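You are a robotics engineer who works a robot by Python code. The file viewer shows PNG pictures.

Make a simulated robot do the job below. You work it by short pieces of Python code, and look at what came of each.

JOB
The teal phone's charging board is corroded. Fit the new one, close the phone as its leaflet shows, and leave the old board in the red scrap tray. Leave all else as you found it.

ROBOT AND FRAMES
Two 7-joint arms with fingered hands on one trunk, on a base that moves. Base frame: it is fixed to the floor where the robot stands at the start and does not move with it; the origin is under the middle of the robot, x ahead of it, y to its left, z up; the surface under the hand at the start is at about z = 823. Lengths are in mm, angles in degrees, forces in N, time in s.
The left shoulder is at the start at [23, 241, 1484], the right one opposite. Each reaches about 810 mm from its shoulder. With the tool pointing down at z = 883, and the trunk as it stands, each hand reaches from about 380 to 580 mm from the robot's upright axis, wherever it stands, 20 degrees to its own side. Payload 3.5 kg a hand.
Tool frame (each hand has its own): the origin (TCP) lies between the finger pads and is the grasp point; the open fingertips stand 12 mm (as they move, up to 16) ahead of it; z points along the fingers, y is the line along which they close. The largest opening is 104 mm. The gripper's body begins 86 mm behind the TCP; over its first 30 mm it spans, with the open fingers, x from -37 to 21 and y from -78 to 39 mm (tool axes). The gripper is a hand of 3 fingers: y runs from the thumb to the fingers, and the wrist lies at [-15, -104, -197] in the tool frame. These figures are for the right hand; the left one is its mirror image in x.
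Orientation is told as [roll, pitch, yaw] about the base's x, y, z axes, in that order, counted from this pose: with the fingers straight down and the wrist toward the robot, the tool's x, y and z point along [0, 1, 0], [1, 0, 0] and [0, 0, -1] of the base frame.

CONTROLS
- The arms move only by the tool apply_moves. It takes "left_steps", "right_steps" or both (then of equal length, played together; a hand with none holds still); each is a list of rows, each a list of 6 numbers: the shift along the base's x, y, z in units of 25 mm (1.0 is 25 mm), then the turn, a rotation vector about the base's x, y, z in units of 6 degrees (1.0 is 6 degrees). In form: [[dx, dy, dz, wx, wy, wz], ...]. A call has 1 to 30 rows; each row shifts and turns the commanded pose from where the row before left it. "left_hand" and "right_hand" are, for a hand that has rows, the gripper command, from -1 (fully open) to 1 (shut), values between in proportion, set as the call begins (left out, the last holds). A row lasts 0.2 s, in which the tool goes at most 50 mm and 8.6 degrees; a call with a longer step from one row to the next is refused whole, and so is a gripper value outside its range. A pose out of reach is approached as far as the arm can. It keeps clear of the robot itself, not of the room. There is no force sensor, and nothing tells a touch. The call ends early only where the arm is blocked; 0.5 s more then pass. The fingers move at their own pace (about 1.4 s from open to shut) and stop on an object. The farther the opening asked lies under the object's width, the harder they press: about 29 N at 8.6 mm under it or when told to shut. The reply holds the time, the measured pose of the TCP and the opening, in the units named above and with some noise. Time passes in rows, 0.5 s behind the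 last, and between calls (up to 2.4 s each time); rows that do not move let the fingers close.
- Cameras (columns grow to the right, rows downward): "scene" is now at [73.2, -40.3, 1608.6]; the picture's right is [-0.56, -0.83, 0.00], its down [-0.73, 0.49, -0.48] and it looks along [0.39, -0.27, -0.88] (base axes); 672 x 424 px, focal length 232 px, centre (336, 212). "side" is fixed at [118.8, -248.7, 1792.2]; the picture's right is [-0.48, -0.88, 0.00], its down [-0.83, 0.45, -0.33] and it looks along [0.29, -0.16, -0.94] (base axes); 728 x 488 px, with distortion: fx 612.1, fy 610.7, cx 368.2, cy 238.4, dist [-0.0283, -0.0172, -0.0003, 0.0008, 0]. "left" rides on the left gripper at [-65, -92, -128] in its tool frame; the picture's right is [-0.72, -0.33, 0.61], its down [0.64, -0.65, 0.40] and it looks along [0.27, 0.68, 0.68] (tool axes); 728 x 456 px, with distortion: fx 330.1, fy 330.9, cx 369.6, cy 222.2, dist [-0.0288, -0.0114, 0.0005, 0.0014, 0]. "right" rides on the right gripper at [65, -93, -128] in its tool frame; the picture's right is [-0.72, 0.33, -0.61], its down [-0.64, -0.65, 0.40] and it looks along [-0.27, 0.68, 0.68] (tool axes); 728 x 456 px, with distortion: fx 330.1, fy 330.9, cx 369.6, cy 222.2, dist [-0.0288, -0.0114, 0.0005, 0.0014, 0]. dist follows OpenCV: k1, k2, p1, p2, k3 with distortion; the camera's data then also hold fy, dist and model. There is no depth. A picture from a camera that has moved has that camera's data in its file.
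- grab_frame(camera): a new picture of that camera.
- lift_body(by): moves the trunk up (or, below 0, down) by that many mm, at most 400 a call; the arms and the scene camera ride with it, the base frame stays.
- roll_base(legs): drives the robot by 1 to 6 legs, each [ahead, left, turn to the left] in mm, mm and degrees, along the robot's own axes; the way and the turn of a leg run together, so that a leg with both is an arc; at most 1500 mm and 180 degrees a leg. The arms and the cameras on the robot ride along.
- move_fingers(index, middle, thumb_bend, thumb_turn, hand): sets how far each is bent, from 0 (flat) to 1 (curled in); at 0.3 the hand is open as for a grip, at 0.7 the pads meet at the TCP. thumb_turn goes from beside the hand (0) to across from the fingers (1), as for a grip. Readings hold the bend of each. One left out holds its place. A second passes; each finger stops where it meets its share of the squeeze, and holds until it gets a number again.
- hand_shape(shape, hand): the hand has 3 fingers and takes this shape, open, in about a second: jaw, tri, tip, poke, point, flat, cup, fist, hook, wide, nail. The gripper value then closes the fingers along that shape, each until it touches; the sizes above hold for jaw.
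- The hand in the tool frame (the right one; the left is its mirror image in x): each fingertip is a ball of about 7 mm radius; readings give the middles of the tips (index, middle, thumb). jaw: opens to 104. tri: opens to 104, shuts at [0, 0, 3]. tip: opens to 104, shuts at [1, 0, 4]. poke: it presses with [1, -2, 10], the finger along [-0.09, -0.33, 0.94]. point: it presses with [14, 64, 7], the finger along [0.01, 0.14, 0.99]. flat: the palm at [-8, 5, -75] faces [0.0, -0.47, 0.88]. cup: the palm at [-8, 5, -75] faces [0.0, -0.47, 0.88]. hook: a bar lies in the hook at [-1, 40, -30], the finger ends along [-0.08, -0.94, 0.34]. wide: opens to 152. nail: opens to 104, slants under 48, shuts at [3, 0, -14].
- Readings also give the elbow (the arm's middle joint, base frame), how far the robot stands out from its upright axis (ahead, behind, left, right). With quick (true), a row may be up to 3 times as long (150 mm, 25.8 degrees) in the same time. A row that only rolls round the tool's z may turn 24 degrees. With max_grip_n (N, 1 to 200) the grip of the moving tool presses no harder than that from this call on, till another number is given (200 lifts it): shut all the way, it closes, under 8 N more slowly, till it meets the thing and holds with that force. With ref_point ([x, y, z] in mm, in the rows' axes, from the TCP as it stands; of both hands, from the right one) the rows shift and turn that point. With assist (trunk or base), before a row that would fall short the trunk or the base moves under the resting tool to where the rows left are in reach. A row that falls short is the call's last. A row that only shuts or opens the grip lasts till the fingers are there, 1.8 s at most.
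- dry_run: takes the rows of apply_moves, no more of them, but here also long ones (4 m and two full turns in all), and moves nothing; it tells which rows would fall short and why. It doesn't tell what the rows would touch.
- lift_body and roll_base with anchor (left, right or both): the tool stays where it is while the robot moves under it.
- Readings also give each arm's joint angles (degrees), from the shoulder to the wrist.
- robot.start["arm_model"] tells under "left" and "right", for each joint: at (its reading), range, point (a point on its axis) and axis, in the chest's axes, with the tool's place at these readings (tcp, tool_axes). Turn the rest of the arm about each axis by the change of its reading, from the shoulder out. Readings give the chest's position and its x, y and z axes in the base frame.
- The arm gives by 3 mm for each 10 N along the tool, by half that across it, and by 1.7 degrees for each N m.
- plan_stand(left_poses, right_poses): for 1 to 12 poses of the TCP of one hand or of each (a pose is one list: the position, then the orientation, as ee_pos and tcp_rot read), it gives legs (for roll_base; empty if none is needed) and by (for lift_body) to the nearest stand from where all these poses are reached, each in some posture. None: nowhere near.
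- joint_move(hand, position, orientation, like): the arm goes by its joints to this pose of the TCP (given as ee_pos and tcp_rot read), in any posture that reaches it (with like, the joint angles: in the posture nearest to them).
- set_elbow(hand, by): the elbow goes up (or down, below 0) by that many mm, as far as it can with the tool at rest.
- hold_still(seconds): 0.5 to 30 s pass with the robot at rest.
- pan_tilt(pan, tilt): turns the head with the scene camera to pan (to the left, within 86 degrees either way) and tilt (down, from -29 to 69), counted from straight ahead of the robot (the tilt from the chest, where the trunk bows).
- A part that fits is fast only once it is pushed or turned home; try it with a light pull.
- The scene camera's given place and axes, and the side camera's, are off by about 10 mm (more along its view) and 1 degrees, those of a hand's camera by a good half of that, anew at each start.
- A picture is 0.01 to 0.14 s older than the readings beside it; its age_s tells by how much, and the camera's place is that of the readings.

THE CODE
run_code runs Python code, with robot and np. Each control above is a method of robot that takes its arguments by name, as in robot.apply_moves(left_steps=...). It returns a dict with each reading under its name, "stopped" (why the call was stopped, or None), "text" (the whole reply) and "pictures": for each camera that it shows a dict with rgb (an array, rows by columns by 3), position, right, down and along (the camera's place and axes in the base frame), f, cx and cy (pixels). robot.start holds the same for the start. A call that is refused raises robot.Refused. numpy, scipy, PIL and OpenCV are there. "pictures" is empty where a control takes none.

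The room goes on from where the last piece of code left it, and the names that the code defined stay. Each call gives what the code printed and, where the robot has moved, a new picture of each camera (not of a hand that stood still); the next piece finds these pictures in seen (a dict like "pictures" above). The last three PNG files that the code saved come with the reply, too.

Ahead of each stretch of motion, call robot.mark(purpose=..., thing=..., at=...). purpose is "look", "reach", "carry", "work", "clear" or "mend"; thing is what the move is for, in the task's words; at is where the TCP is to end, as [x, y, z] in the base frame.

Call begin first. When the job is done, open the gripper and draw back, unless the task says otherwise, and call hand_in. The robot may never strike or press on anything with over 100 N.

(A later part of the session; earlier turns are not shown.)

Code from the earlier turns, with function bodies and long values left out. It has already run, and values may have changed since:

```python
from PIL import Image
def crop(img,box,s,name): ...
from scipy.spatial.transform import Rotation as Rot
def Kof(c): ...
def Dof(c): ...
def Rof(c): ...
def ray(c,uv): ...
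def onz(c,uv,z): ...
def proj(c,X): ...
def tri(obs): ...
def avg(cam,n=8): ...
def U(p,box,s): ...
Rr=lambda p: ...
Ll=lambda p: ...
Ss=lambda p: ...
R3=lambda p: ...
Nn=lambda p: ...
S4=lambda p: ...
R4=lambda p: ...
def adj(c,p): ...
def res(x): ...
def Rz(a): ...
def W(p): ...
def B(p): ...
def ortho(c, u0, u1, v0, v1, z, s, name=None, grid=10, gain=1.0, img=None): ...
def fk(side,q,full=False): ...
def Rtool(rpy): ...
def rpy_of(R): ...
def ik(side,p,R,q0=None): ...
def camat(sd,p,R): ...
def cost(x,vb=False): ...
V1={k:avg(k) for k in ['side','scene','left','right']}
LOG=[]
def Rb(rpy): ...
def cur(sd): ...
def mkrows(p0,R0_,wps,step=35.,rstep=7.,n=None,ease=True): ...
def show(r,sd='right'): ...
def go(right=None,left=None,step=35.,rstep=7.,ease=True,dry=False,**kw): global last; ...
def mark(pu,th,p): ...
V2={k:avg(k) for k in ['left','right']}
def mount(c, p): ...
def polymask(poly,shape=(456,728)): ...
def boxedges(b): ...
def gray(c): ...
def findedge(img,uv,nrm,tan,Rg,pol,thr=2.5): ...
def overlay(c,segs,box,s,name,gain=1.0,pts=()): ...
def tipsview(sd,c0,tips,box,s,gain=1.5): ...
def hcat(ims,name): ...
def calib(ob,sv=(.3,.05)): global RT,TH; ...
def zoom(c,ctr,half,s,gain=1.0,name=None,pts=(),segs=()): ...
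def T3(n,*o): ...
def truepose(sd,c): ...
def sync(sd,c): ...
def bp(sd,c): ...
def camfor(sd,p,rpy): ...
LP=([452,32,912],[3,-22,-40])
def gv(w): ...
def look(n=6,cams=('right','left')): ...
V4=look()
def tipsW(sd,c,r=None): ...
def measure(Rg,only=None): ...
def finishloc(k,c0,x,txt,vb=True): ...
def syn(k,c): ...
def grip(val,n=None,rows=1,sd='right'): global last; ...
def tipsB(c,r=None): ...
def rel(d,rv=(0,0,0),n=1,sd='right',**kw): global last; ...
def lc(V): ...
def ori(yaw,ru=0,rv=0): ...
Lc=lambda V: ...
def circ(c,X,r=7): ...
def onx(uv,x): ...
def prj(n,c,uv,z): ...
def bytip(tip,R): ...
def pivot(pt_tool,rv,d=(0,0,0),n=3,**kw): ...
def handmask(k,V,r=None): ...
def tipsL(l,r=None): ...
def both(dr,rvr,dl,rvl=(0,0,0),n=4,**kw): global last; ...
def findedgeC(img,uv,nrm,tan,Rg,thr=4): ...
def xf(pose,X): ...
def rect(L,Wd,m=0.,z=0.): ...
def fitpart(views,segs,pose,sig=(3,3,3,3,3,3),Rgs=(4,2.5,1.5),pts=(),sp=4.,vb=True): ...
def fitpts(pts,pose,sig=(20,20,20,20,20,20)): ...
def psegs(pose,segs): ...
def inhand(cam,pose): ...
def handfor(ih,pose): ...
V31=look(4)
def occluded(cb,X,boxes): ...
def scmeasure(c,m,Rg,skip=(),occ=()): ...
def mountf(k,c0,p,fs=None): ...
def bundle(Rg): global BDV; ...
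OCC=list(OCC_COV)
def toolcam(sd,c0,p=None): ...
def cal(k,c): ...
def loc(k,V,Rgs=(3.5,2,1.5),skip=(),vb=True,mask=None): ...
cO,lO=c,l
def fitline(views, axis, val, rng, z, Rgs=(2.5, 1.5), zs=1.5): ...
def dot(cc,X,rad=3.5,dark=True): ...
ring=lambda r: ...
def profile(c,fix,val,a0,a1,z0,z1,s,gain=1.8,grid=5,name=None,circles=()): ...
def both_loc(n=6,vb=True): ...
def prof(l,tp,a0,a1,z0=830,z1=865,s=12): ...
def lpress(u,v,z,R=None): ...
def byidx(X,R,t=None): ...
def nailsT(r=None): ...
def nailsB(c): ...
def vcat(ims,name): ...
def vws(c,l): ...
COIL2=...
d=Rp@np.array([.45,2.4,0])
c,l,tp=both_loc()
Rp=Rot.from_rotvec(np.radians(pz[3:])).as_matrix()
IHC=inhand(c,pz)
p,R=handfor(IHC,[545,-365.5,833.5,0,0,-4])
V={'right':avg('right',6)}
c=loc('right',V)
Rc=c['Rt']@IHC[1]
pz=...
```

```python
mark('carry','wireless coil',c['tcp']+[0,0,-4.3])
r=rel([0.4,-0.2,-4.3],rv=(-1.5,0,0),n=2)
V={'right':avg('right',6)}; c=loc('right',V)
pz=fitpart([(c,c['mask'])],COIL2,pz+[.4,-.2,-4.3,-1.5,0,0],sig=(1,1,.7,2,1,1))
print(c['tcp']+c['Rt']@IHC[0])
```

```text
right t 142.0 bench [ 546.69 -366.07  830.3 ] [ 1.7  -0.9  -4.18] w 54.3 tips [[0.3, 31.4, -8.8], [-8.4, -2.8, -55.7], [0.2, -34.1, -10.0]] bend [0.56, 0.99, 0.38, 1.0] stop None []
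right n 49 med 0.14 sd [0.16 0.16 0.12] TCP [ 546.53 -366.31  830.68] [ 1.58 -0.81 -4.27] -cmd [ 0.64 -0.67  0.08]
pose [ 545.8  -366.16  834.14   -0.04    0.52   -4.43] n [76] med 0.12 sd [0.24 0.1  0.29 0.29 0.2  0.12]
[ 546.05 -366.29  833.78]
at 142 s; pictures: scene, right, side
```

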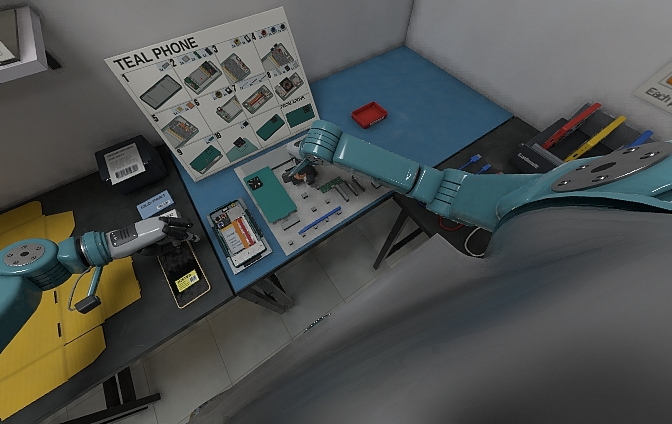

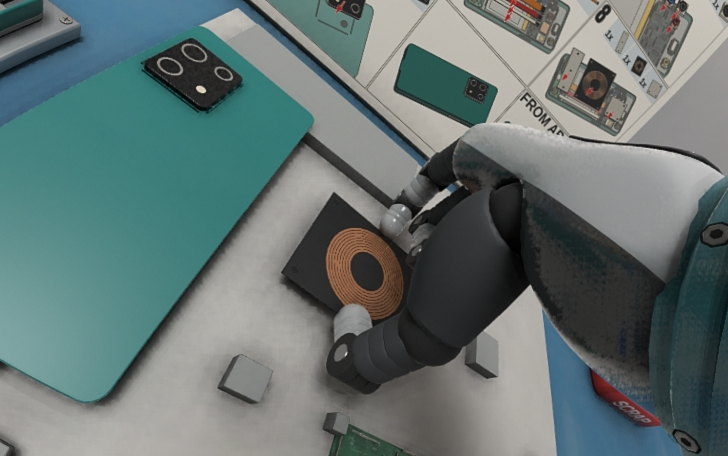

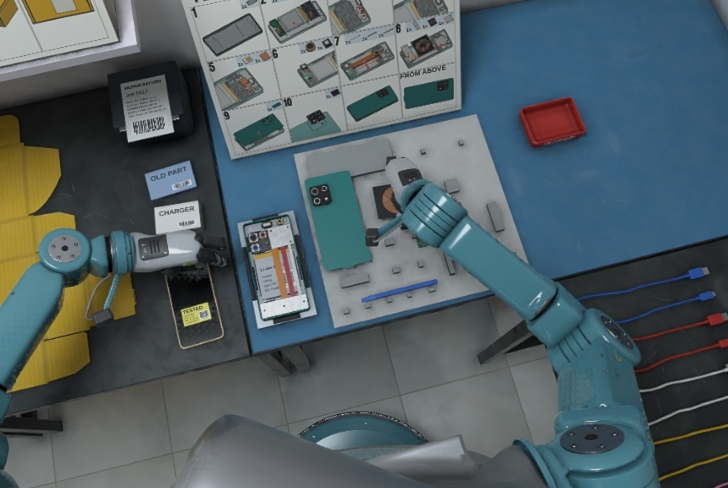

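```python
mark('clear','wireless coil',c['tcp'])
COILREST=(c['tcp'].copy(),c['Rt'].copy(),pz.copy())
r=grip(gv(60),5)
V={'right':avg('right',6),'left':avg('left',8)}; c=loc('right',V); l=loc('left',V)
pz=fitpart([(c,c['mask'])],COIL2,pz,sig=(1,1,.7,2,1,1)); COILP=pz.copy()
ortho(cO,495,570,-190,-98,837.9,10,'a.png',gain=1.4,grid=5)
ortho(lO,495,570,-190,-98,837.9,10,'b.png',gain=1.4,grid=5)
print(B(cO['position']),B(lO['position']))
```

```text
right t 143.3 bench [ 546.15 -366.01  829.8 ] [ 1.7  -0.8  -4.18] w 60.6 tips [[0.5, 35.8, -3.6], [-8.4, -2.8, -55.7], [-0.9, -35.4, -5.8]] bend [0.51, 0.99, 0.38, 1.0] stop None []
right n 48 med 0.19 sd [0.15 0.15 0.12] TCP [ 545.99 -366.36  830.18] [ 1.61 -0.74 -4.27] -cmd [ 0.1  -0.71 -0.42]
left n 105 med 0.13 sd [0.32 0.14 0.44] TCP [500.35 -61.04 864.93] [ -0.07 -29.9  -89.84] -cmd [ 0.35  0.96 -3.07]
pose [ 545.73 -366.26  834.1    -0.18    0.5    -4.28] n [76] med 0.13 sd [0.24 0.1  0.29 0.27 0.19 0.12]
[ 262.89 -258.28 1006.83] [452.39 -54.71 997.95]
at 143 s; pictures: scene, right, side, a.png, b.png
```

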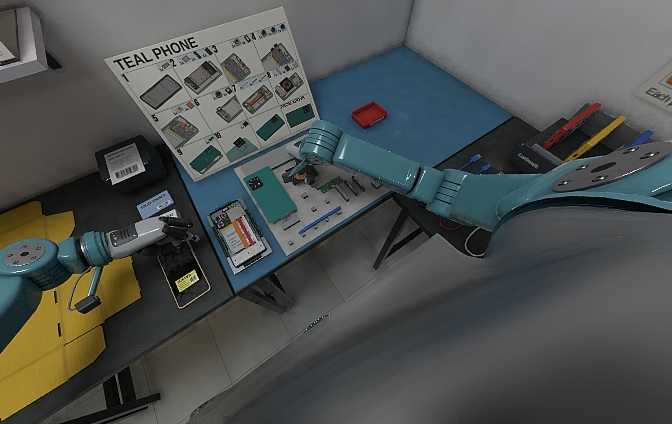

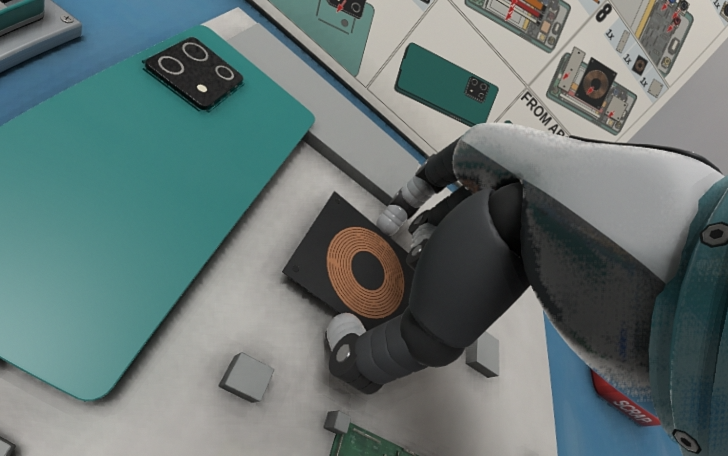

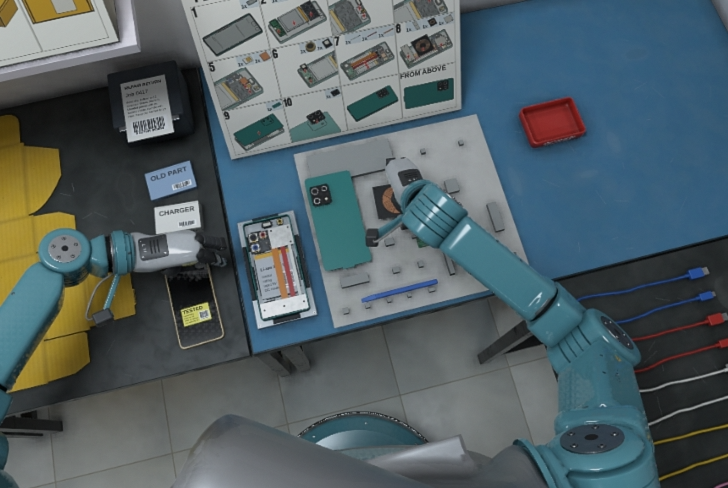

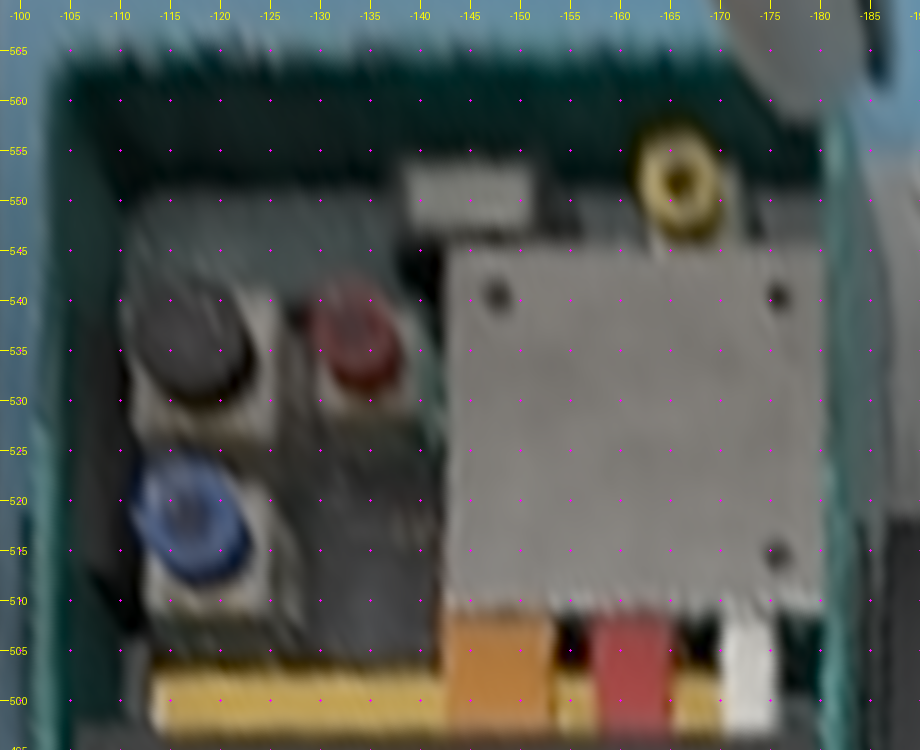

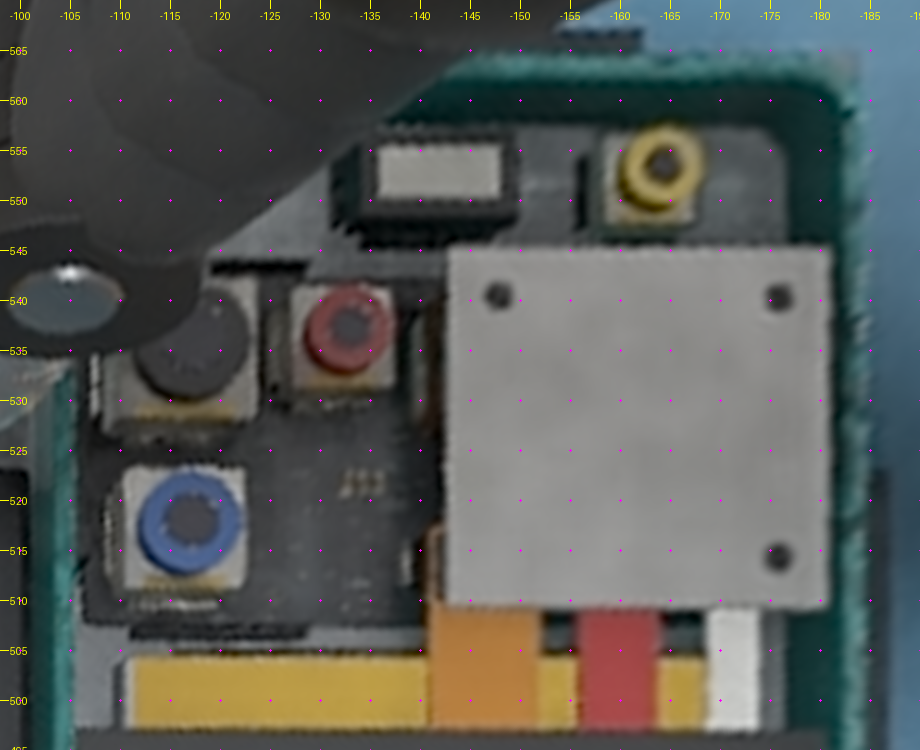

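```python
syn('right',c)
tix=np.array([.3,34.9,-7.8]); R=ori(0,0,1.5)
p=np.array([550.5,-154.5,851.5])-R@tix; print(p)
mark('reach','shield',p)
r=go(right=[(c['tcp']+[0,2,17],c['Rt']),(c['tcp']+[-3,25,27],c['Rt']),(p+[2,-18,13],R),(p,R)],step=33)
r=grip(gv(56.2),30)
c,l,tp=both_loc()
ortho(c,470,570,-190,-98,837.9,8,'a.png',gain=1.4,grid=5)
Image.fromarray(l['rgb']).save('b.png')
```

```text
[ 515.41 -154.8   844.62]
right t 145.5 bench [ 516.37 -154.49  844.3 ] [-0.2   1.2   0.02] w 59.9 tips [[-0.7, 36.9, -5.3], [-9.5, -3.4, -47.8], [0.6, -38.1, -6.0]] bend [0.51, 0.93, 0.38, 1.0] stop None []
right t 146.3 bench [ 516.38 -154.9   844.4 ] [-0.2   1.    0.22] w 58.7 tips [[1.2, 28.1, -5.7], [-7.7, -4.3, -50.5], [0.1, -29.4, -7.0]] bend [0.59, 0.95, 0.38, 1.0] stop None []
right n 18 med 0.05 sd [0.14 0.21 0.45] TCP [ 516.33 -155.32  845.44] [-0.24  1.27  0.06] -cmd [ 0.92 -0.52  0.83]
idx [ 544.55 -154.06  850.51] th [ 487.09 -155.22  853.1 ]
at 146 s; pictures: scene, right, side, a.png, b.png
```

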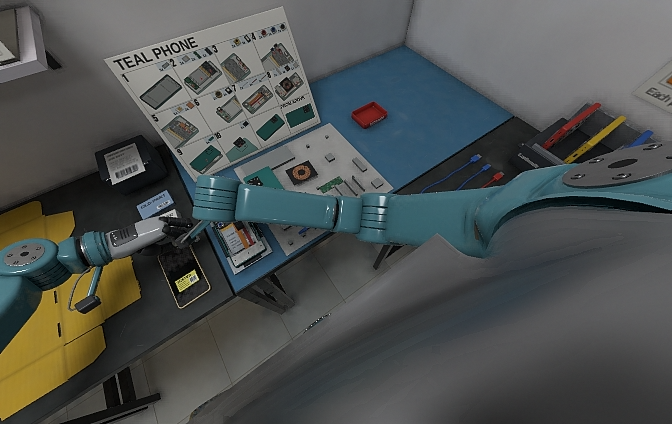

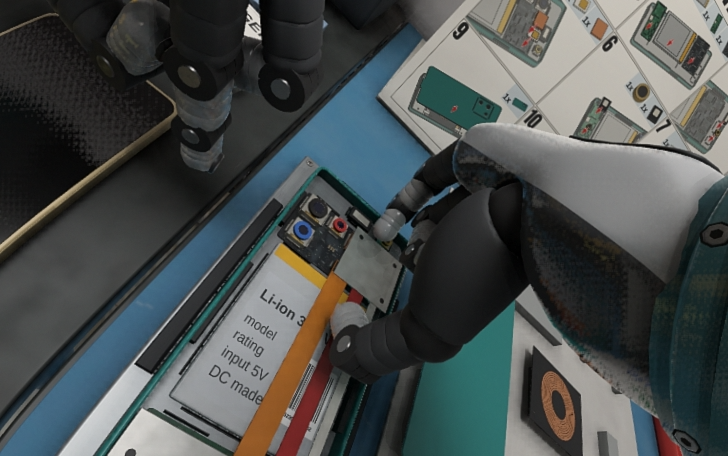

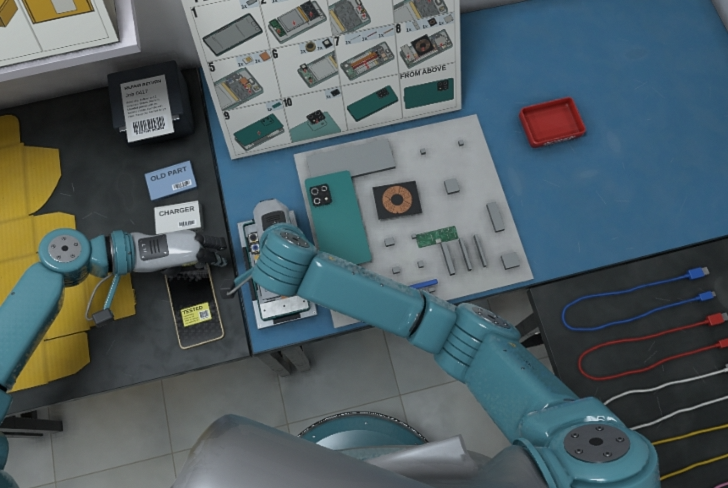

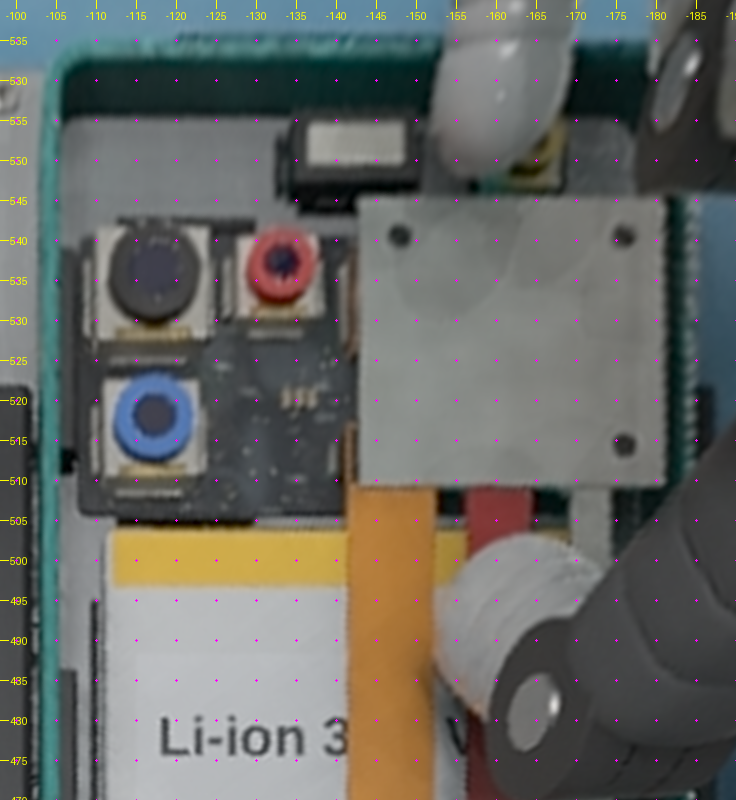

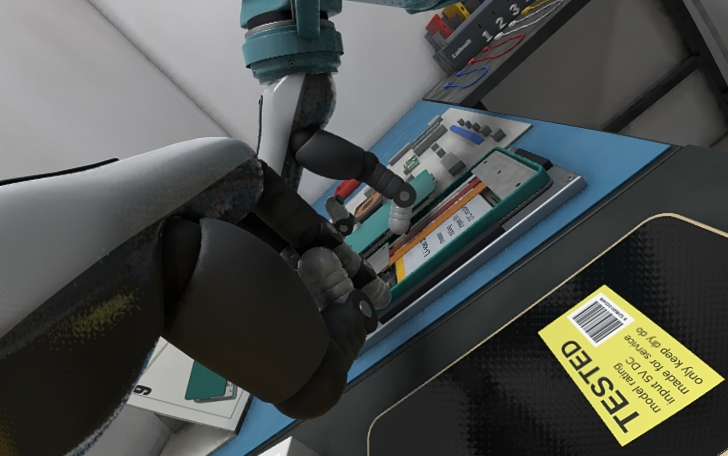

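```python
r=robot.hold_still(seconds=0.5); last=r; LOG.append(r); show(r)
c,l,tp=both_loc()
zoom(c,(370,270),(90,90),5,1.4,'a.png',pts=[tp[0],tp[2]]);
print(r['text'])
```

```text
right t 146.8 bench [ 516.41 -155.    844.4 ] [-0.2   1.    0.22] w 55.4 tips [[-0.2, 33.5, -8.3], [-8.5, -3.6, -48.0], [-0.3, -34.7, -7.8]] bend [0.54, 0.93, 0.38, 1.0] stop None []
right n 18 med 0.06 sd [0.14 0.21 0.45] TCP [ 516.4  -155.43  845.39] [-0.24  1.27  0.05] -cmd [ 0.99 -0.63  0.78]
idx [ 550.07 -155.57  852.95] th [ 481.88 -155.73  853.96]
origin (280, 180) s 5; time_s: 146.8
left_ee_pos: [469.0, -187.7, 864.0]
left_tcp_rot: [0.0, -30.0, -104.6]
left_width: 0.2
left_shape: poke
left_bend: [0.71, 0.93, 1.0, 1.0]
left_fingertips: [[-2.3, 0.8, 2.7], [9.3, -3.9, -46.8], [-6.4, -2.7, -41.1]]
left_joint angles: [56.2, 40.1, -69.6, 74.7, 134.4, -55.0, -91.9]
left_elbow: [329.3, 168.7, 1066.2]
right_ee_pos: [459.6, -281.9, 844.4]
right_tcp_rot: [-0.2, 1.0, -14.6]
right_width: 55.4
right_shape: nail
right_bend: [0.54, 0.93, 0.38, 1.0]
right_fingertips: [[-0.2, 33.5, -8.3], [-8.5, -3.6, -48.0], [-0.3, -34.7, -7.8]]
right_joint angles: [38.7, 1.6, -52.5, 92.4, -2.2, -89.2, 52.7]
right_elbow: [152.5, -447.9, 970.8]
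trunk travel left (down, up): [-316.0, 438.0]
robot x, y, heading: [-23.2, -167.6, -14.5]
stands out: [562.0, 240.0, 487.0, 307.0]
chest position: [20.1, -179.2, 1222.0]
chest axes: [[0.9623, -0.2463, -0.115], [0.248, 0.9688, 0.0], [0.1114, -0.0285, 0.9934]]
head pan, tilt: [-34.0, 61.6]
at 147 s; pictures: scene, right, side, a.png
```

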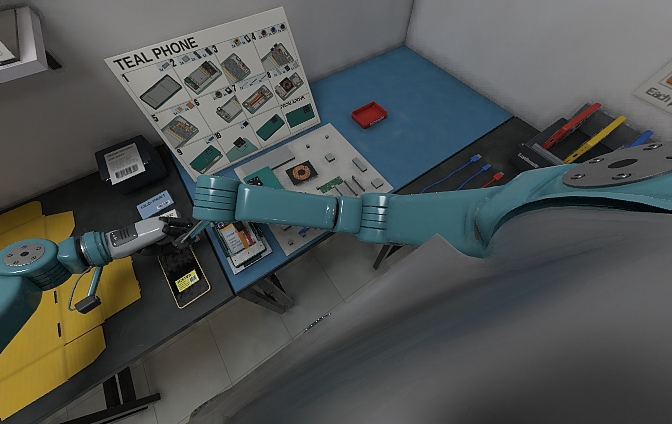

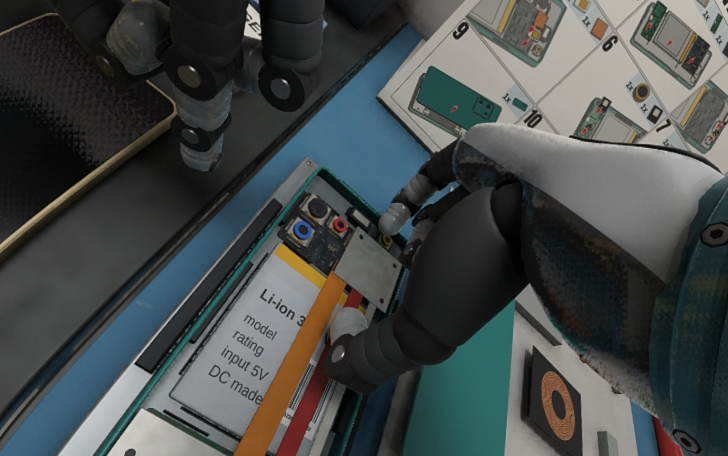

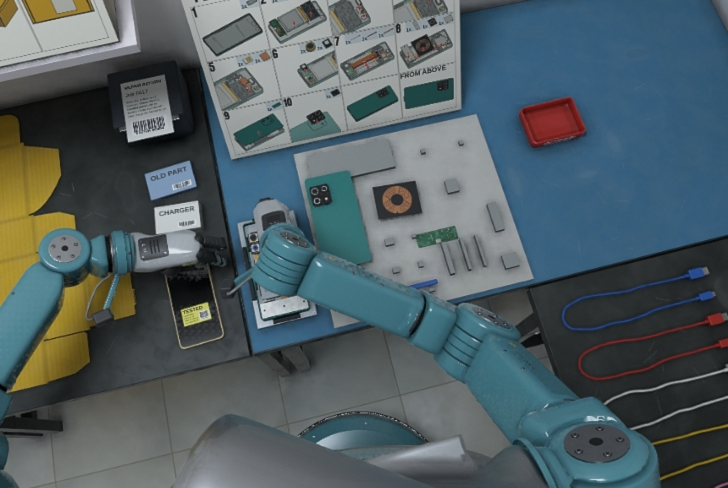

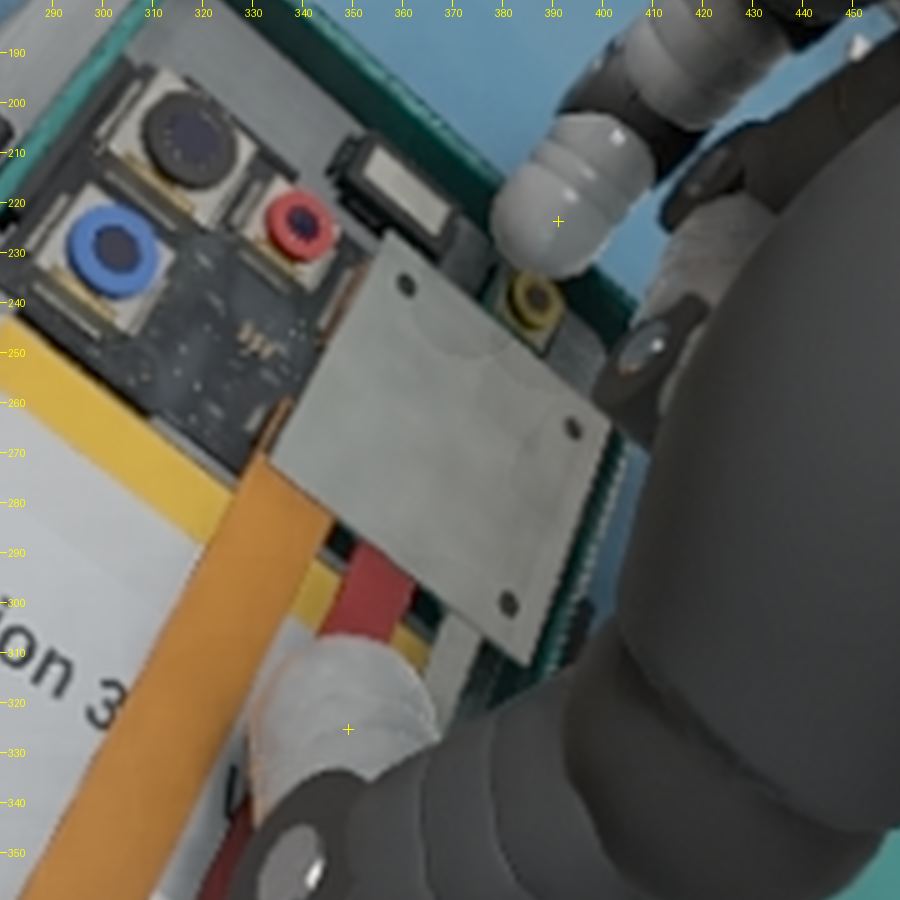

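```python
syn('right',c); tix=np.array([0,33.9,-8.1]); R=ori(0,0,2.6)
p=np.array([550.5,-155,844.3])-R@tix
mark('reach','shield',p+[-5,0,0])
r=go(right=[(p,R)],step=5,ease=False)
c,l,tp=both_loc()
zoom(c,(370,270),(90,90),5,1.4,'a.png',pts=[tp[0],tp[2]]);
```

```text
right t 147.6 bench [ 515.79 -154.23  837.  ] [0.   2.4  0.12] w 56.4 tips [[0.0, 34.6, -8.4], [-8.0, -4.4, -46.8], [0.3, -35.8, -9.2]] bend [0.54, 0.93, 0.38, 1.0] stop None []
right n 14 med 0.11 sd [0.14 0.22 0.46] TCP [ 515.36 -153.75  837.65] [0.1  2.56 0.07] -cmd [-0.91  1.25 -0.1 ]
idx [ 550.3  -153.72  844.49] th [ 480.01 -153.51  848.44]
origin (280, 180) s 5;
at 148 s; pictures: scene, right, side, a.png
```

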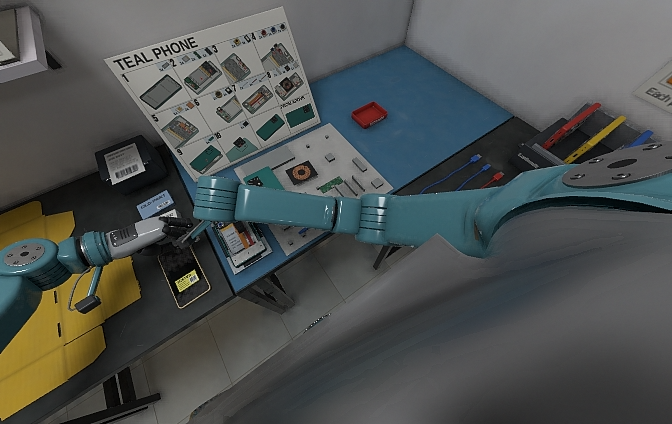

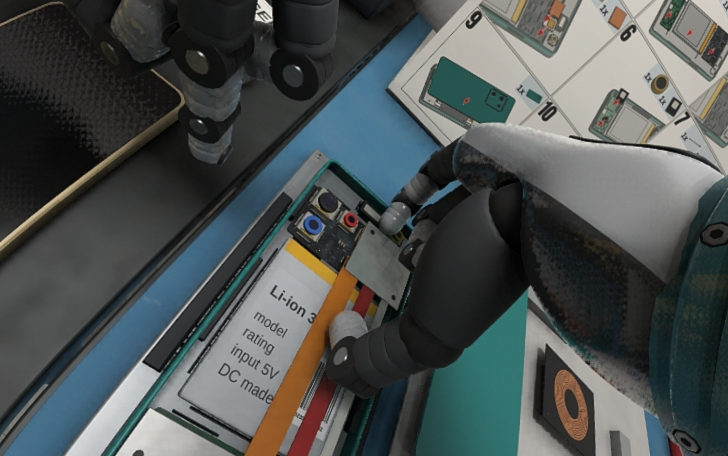

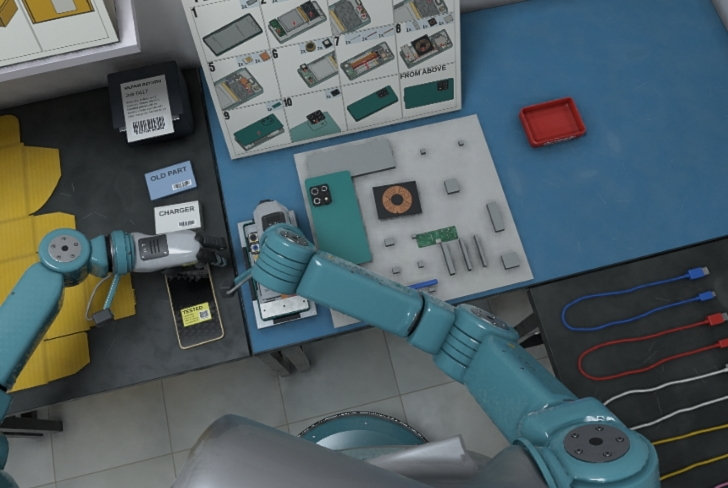

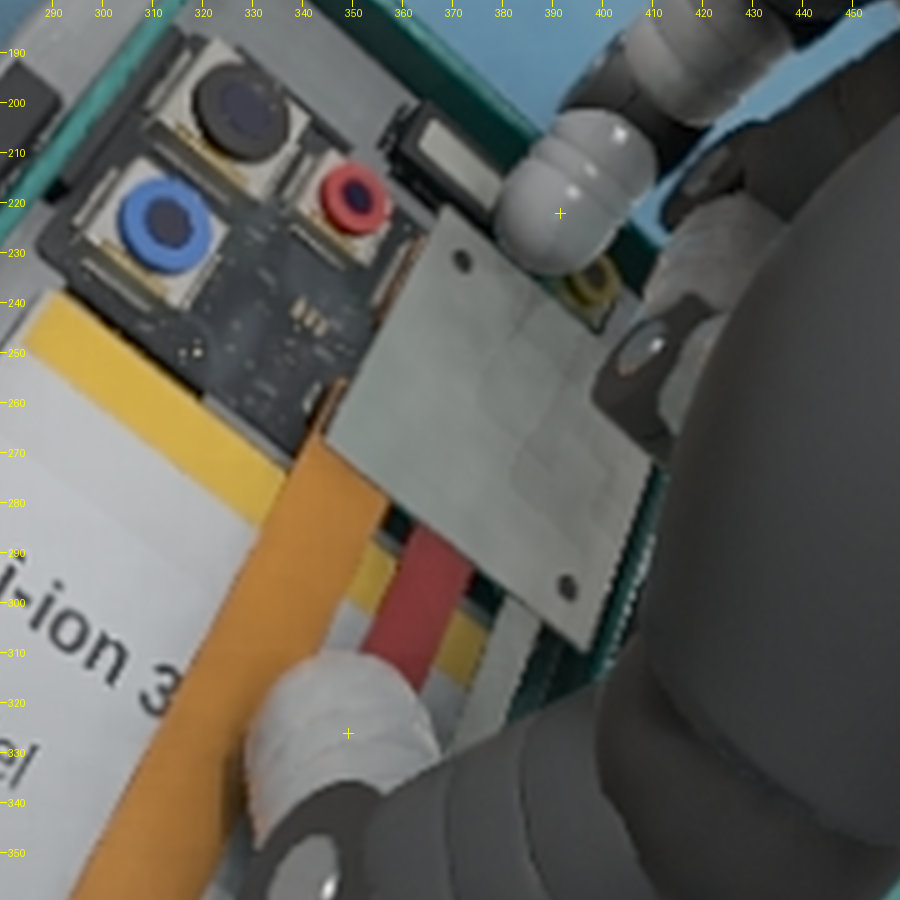

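```python
mark('work','shield',p+[-5,0,0])
r=rel([-5.0,-.5,-.3],n=2)
r=pivot([0,31,0],(0,-3.8,0),n=3)
r=pivot([0,-33,0.5],(0,-3.3,0),n=3)
c,l,tp=both_loc()
ortho(c,470,570,-190,-98,837.9,8,'a.png',gain=1.4,grid=5);
```

```text
right t 148.2 bench [ 510.69 -153.72  837.  ] [0.1  2.3  0.12] w 56.1 tips [[0.3, 35.5, -8.4], [-8.0, -4.4, -46.8], [0.3, -35.8, -9.2]] bend [0.52, 0.93, 0.38, 1.0] stop None []
right t 149.1 bench [ 510.44 -153.58  836.7 ] [ 0.2  -0.6   0.22] w 56.1 tips [[0.3, 35.5, -8.4], [-8.0, -4.4, -46.8], [0.3, -35.8, -9.2]] bend [0.53, 0.93, 0.38, 1.0] stop None []
right t 149.9 bench [ 509.95 -152.88  838.4 ] [ 0.2  -4.    0.62] w 55.6 tips [[-0.4, 35.6, -8.5], [-8.0, -4.4, -46.8], [-0.9, -34.8, -10.2]] bend [0.54, 0.93, 0.38, 1.0] stop None []
right n 20 med 0.09 sd [0.19 0.25 0.29] TCP [ 509.13 -153.69  838.67] [ 0.05 -4.08  0.45] -cmd [-1.99  1.81  1.38]
idx [ 544.03 -153.82  849.68] th [ 473.7  -154.88  846.37]
at 150 s; pictures: scene, right, side, a.png
```

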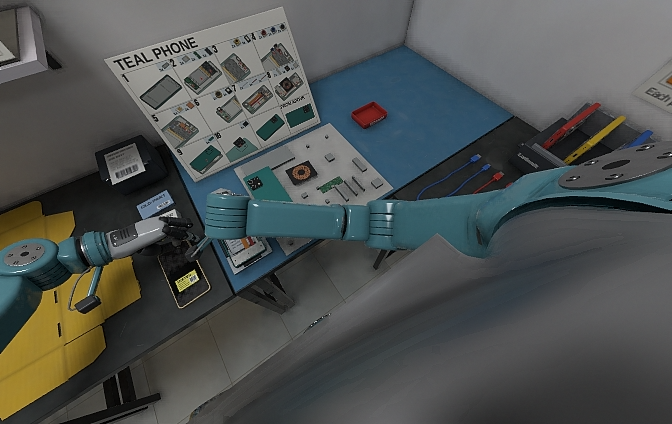

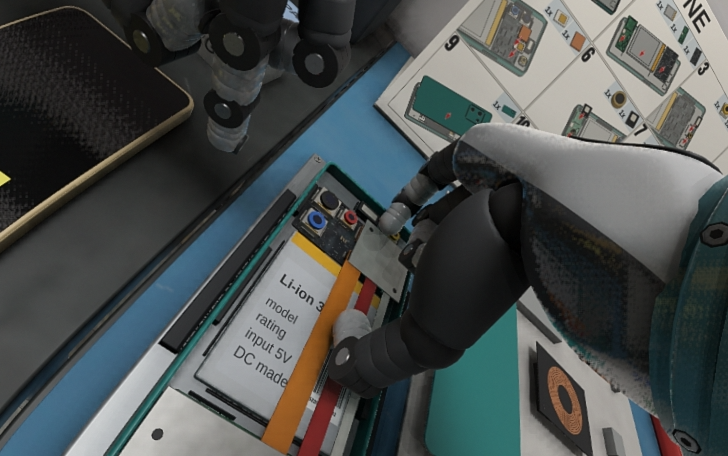

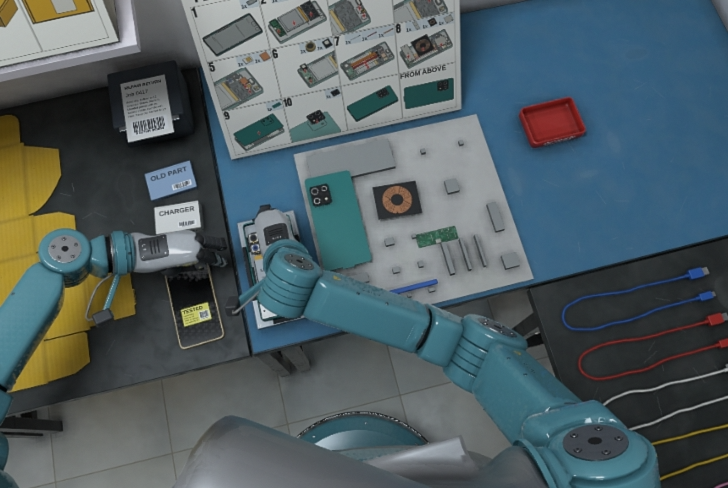

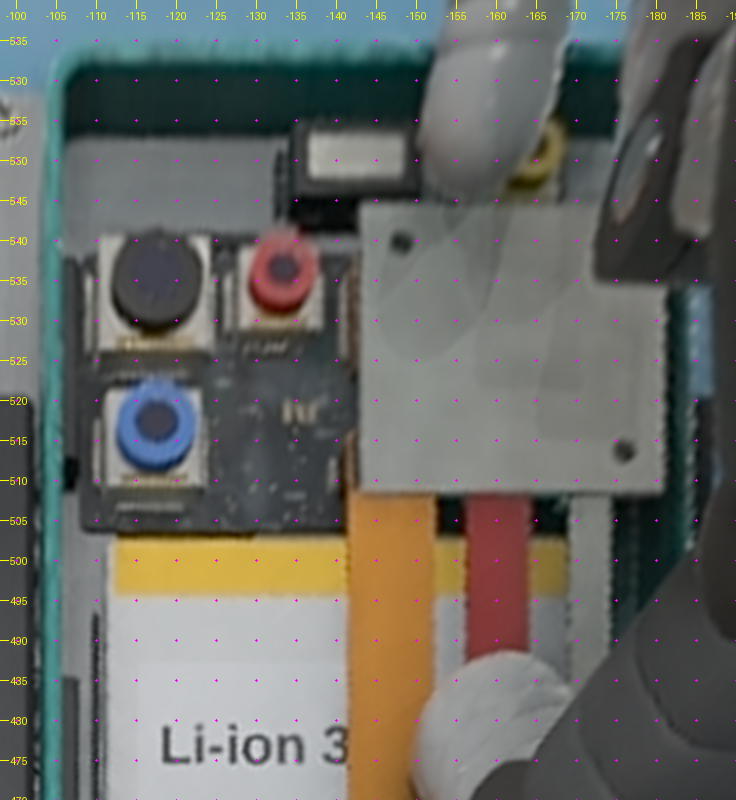

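```python
syn('right',c); tix=np.array([0,35.0,-8.4]); R=ori(0,0,2.0)
mark('mend','shield',[508,-154.5,837])
p=np.array([550.0,-154.8,844.2])-R@tix
R1=ori(0,0,-2); p1=np.array([550.0,-154.8,849.5])-R1@tix
r=go(right=[(p1,R1),(p,R)],step=4,rstep=2.5,ease=False)
c,l,tp=both_loc()
r=rel([-7.5,0,0],n=3)
c,l,tp=both_loc()
ortho(c,470,570,-190,-98,837.9,8,'a.png',gain=1.4,grid=5);
```

```text
right t 151.3 bench [ 515.17 -155.02  835.6 ] [ 0.1   1.7  -0.18] w 56.4 tips [[-0.4, 35.6, -8.5], [-8.0, -4.4, -46.8], [0.5, -36.4, -9.8]] bend [0.53, 0.93, 0.38, 1.0] stop None []
right n 16 med 0.11 sd [0.14 0.21 0.45] TCP [ 514.07 -154.86  837.04] [ 0.09  1.82 -0.22] -cmd [-0.66 -0.06  0.01]
idx [ 549.92 -155.41  844.4 ] th [ 478.   -154.23  847.99]
right t 152.5 bench [ 509.52 -155.16  836.3 ] [ 0.1   1.5  -0.18] w 56.4 tips [[-0.5, 36.9, -7.6], [-8.0, -4.4, -46.8], [0.5, -35.6, -9.8]] bend [0.51, 0.93, 0.38, 1.0] stop None []
right n 15 med 0.09 sd [0.14 0.21 0.45] TCP [ 510.04 -156.    836.95] [ 0.08  1.51 -0.26] -cmd [ 2.82 -1.2  -0.08]
idx [ 547.13 -156.68  843.57] th [ 474.72 -155.35  847.68]
at 152 s; pictures: scene, right, side, a.png
```

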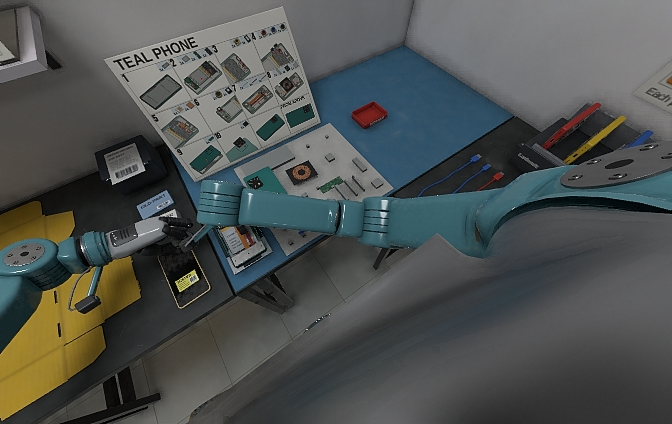

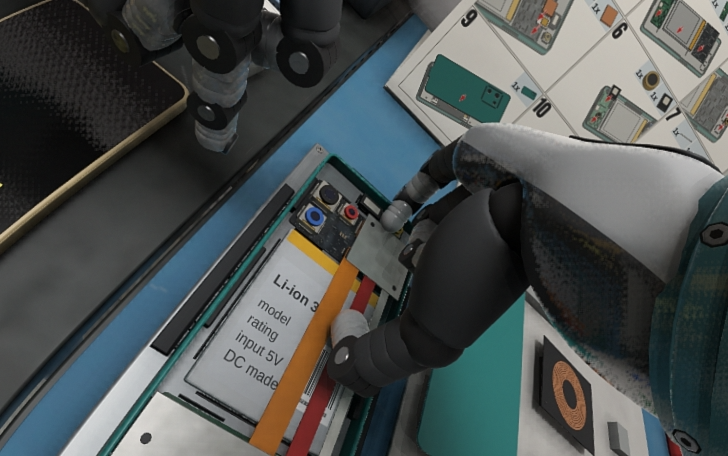

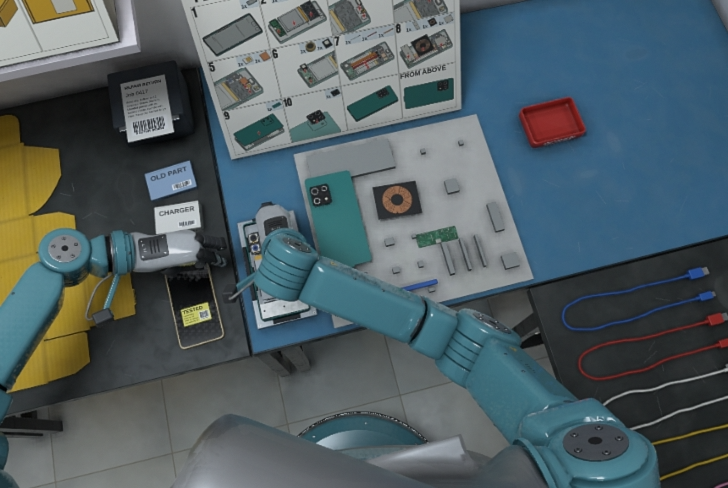

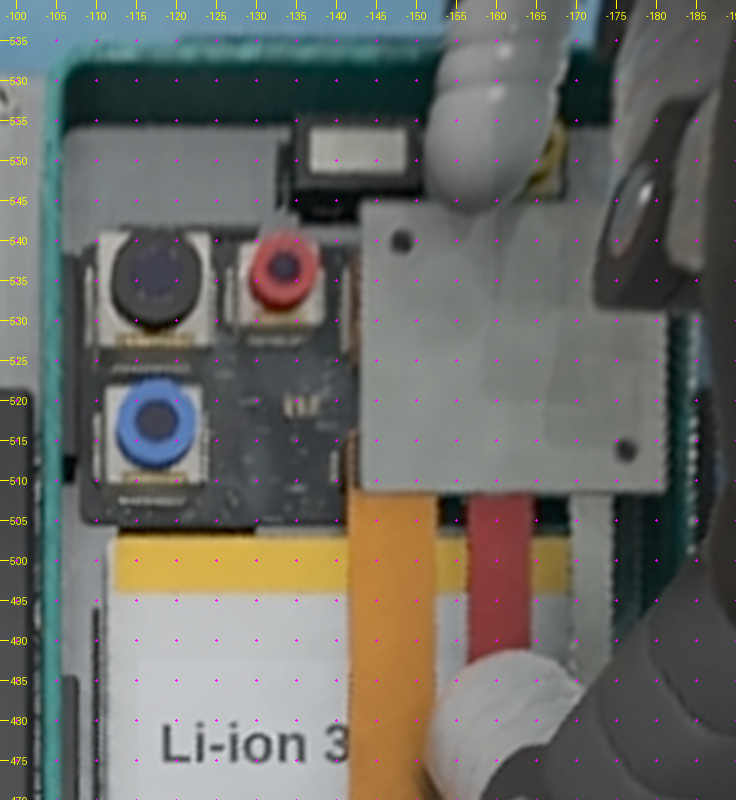

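```python
mark('work','shield',[507,-155,836])
r=pivot([0,31,0],(0,-4.6,0),n=3)
r=pivot([0,-33,0.5],(0,-1.8,0),n=2)
c,l,tp=both_loc()
ortho(c,470,570,-190,-98,837.9,8,'a.png',gain=1.4,grid=5);
```

```text
right t 153.6 bench [ 508.09 -155.23  837.7 ] [ 0.2  -2.7  -0.18] w 55.7 tips [[0.4, 34.0, -8.6], [-8.0, -4.4, -46.8], [-0.6, -35.9, -9.7]] bend [0.54, 0.93, 0.38, 1.0] stop None []
right t 154.4 bench [ 508.77 -155.47  839.6 ] [-0.   -4.2   0.02] w 55.8 tips [[-0.7, 34.5, -7.8], [-8.0, -4.4, -46.8], [-0.1, -35.6, -8.5]] bend [0.53, 0.93, 0.38, 1.0] stop None []
right n 20 med 0.08 sd [0.21 0.26 0.27] TCP [ 508.19 -155.95  839.63] [ 0.02 -4.13 -0.  ] -cmd [ 1.03 -1.15  4.05]
idx [ 542.04 -156.66  849.89] th [ 472.07 -156.05  845.54]
at 154 s; pictures: scene, right, side, a.png
```

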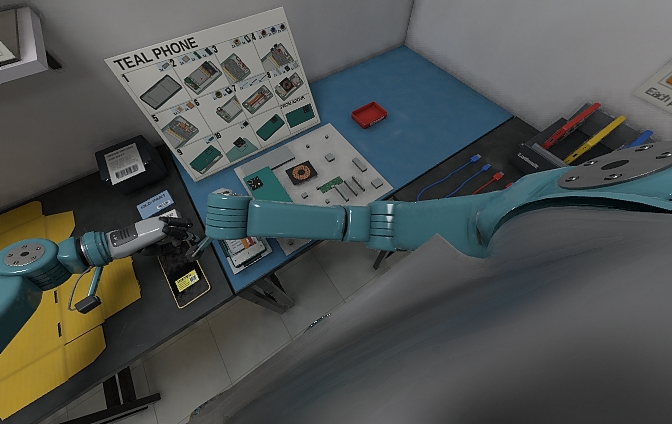

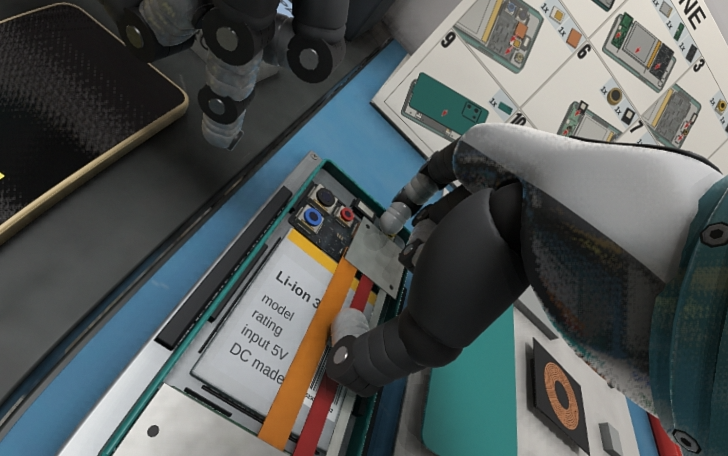

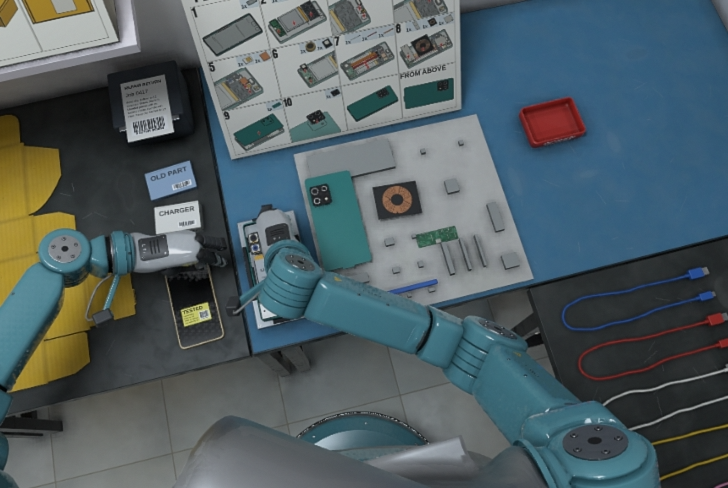

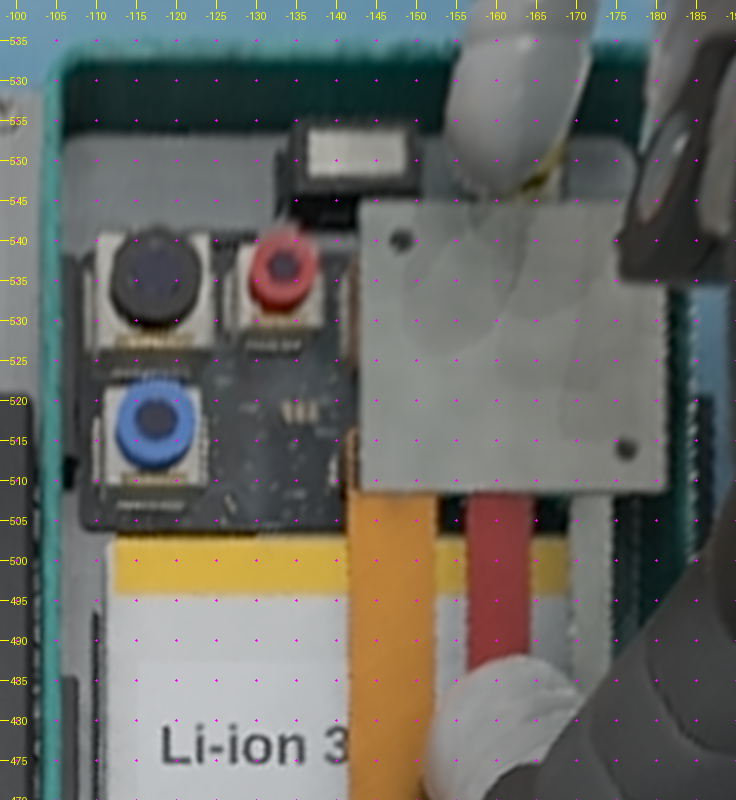

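```python
cands=[]
for k,v in list(globals().items()):
    if k.startswith('V') and isinstance(v,dict):
        for s in('right','left'):
            if s in v and isinstance(v[s],dict) and 'position' in v[s]:
                cands.append((k,s,B(v[s]['position']).round(0)))
for x in cands: print(x)
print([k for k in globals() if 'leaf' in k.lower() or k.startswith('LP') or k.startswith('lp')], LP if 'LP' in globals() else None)
```

```text
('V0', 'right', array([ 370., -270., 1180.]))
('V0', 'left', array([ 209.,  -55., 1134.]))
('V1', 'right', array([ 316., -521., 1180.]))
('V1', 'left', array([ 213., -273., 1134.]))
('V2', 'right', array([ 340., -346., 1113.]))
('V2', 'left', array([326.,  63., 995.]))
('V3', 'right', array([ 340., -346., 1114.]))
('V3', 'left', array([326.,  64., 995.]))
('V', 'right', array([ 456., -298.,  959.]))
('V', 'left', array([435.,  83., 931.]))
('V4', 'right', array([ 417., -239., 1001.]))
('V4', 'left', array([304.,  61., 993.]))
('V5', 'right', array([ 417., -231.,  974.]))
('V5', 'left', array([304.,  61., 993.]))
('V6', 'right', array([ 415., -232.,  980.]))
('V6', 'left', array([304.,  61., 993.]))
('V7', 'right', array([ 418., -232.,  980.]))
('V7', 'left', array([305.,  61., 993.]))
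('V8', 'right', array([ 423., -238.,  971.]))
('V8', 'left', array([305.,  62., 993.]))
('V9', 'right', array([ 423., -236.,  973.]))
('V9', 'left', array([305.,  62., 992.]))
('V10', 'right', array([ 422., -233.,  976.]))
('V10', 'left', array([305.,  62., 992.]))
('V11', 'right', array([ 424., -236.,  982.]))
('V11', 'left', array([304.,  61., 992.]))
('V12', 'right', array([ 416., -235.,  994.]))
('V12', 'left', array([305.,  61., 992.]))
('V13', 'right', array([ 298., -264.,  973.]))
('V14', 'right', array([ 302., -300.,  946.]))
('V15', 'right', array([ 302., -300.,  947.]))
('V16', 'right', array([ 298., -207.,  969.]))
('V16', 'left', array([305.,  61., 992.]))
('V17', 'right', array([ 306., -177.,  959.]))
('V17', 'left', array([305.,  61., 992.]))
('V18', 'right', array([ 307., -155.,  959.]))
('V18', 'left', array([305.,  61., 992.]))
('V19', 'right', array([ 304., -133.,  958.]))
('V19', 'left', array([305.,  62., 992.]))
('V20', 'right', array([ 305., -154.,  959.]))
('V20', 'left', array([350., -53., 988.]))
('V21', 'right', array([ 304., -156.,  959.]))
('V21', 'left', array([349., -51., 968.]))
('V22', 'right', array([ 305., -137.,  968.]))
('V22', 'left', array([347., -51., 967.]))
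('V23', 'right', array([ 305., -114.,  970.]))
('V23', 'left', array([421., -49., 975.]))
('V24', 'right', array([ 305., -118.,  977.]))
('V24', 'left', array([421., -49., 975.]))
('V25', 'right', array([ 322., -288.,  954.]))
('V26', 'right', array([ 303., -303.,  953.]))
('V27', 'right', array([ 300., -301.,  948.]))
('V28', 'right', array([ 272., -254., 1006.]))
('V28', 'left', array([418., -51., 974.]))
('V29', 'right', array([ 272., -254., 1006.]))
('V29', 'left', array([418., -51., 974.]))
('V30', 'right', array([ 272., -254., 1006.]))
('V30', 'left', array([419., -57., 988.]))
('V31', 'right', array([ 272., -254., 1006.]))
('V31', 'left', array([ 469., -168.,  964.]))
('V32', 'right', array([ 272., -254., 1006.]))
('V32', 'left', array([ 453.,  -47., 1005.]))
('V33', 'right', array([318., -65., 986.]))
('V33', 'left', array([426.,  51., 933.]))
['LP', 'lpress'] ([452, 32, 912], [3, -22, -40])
at 154 s; pictures: none, as the robot has not moved
```

```python
cc=avg('right',12)
zoom(cc,(560,80),(170,80),4,1.2,'a.png');
vcat([hcat([Image.fromarray(V2['right']['rgb']),Image.fromarray(V4['right']['rgb'])],None) or None] if False else [Image.fromarray(V2['right']['rgb']),Image.fromarray(V4['right']['rgb'])],'b.png')
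vcat([Image.fromarray(V31['left']['rgb']),Image.fromarray(V1['right']['rgb'])],'c.png');
```

```text
origin (390, 0) s 4;
at 154 s; pictures: a.png, b.png, c.png
```

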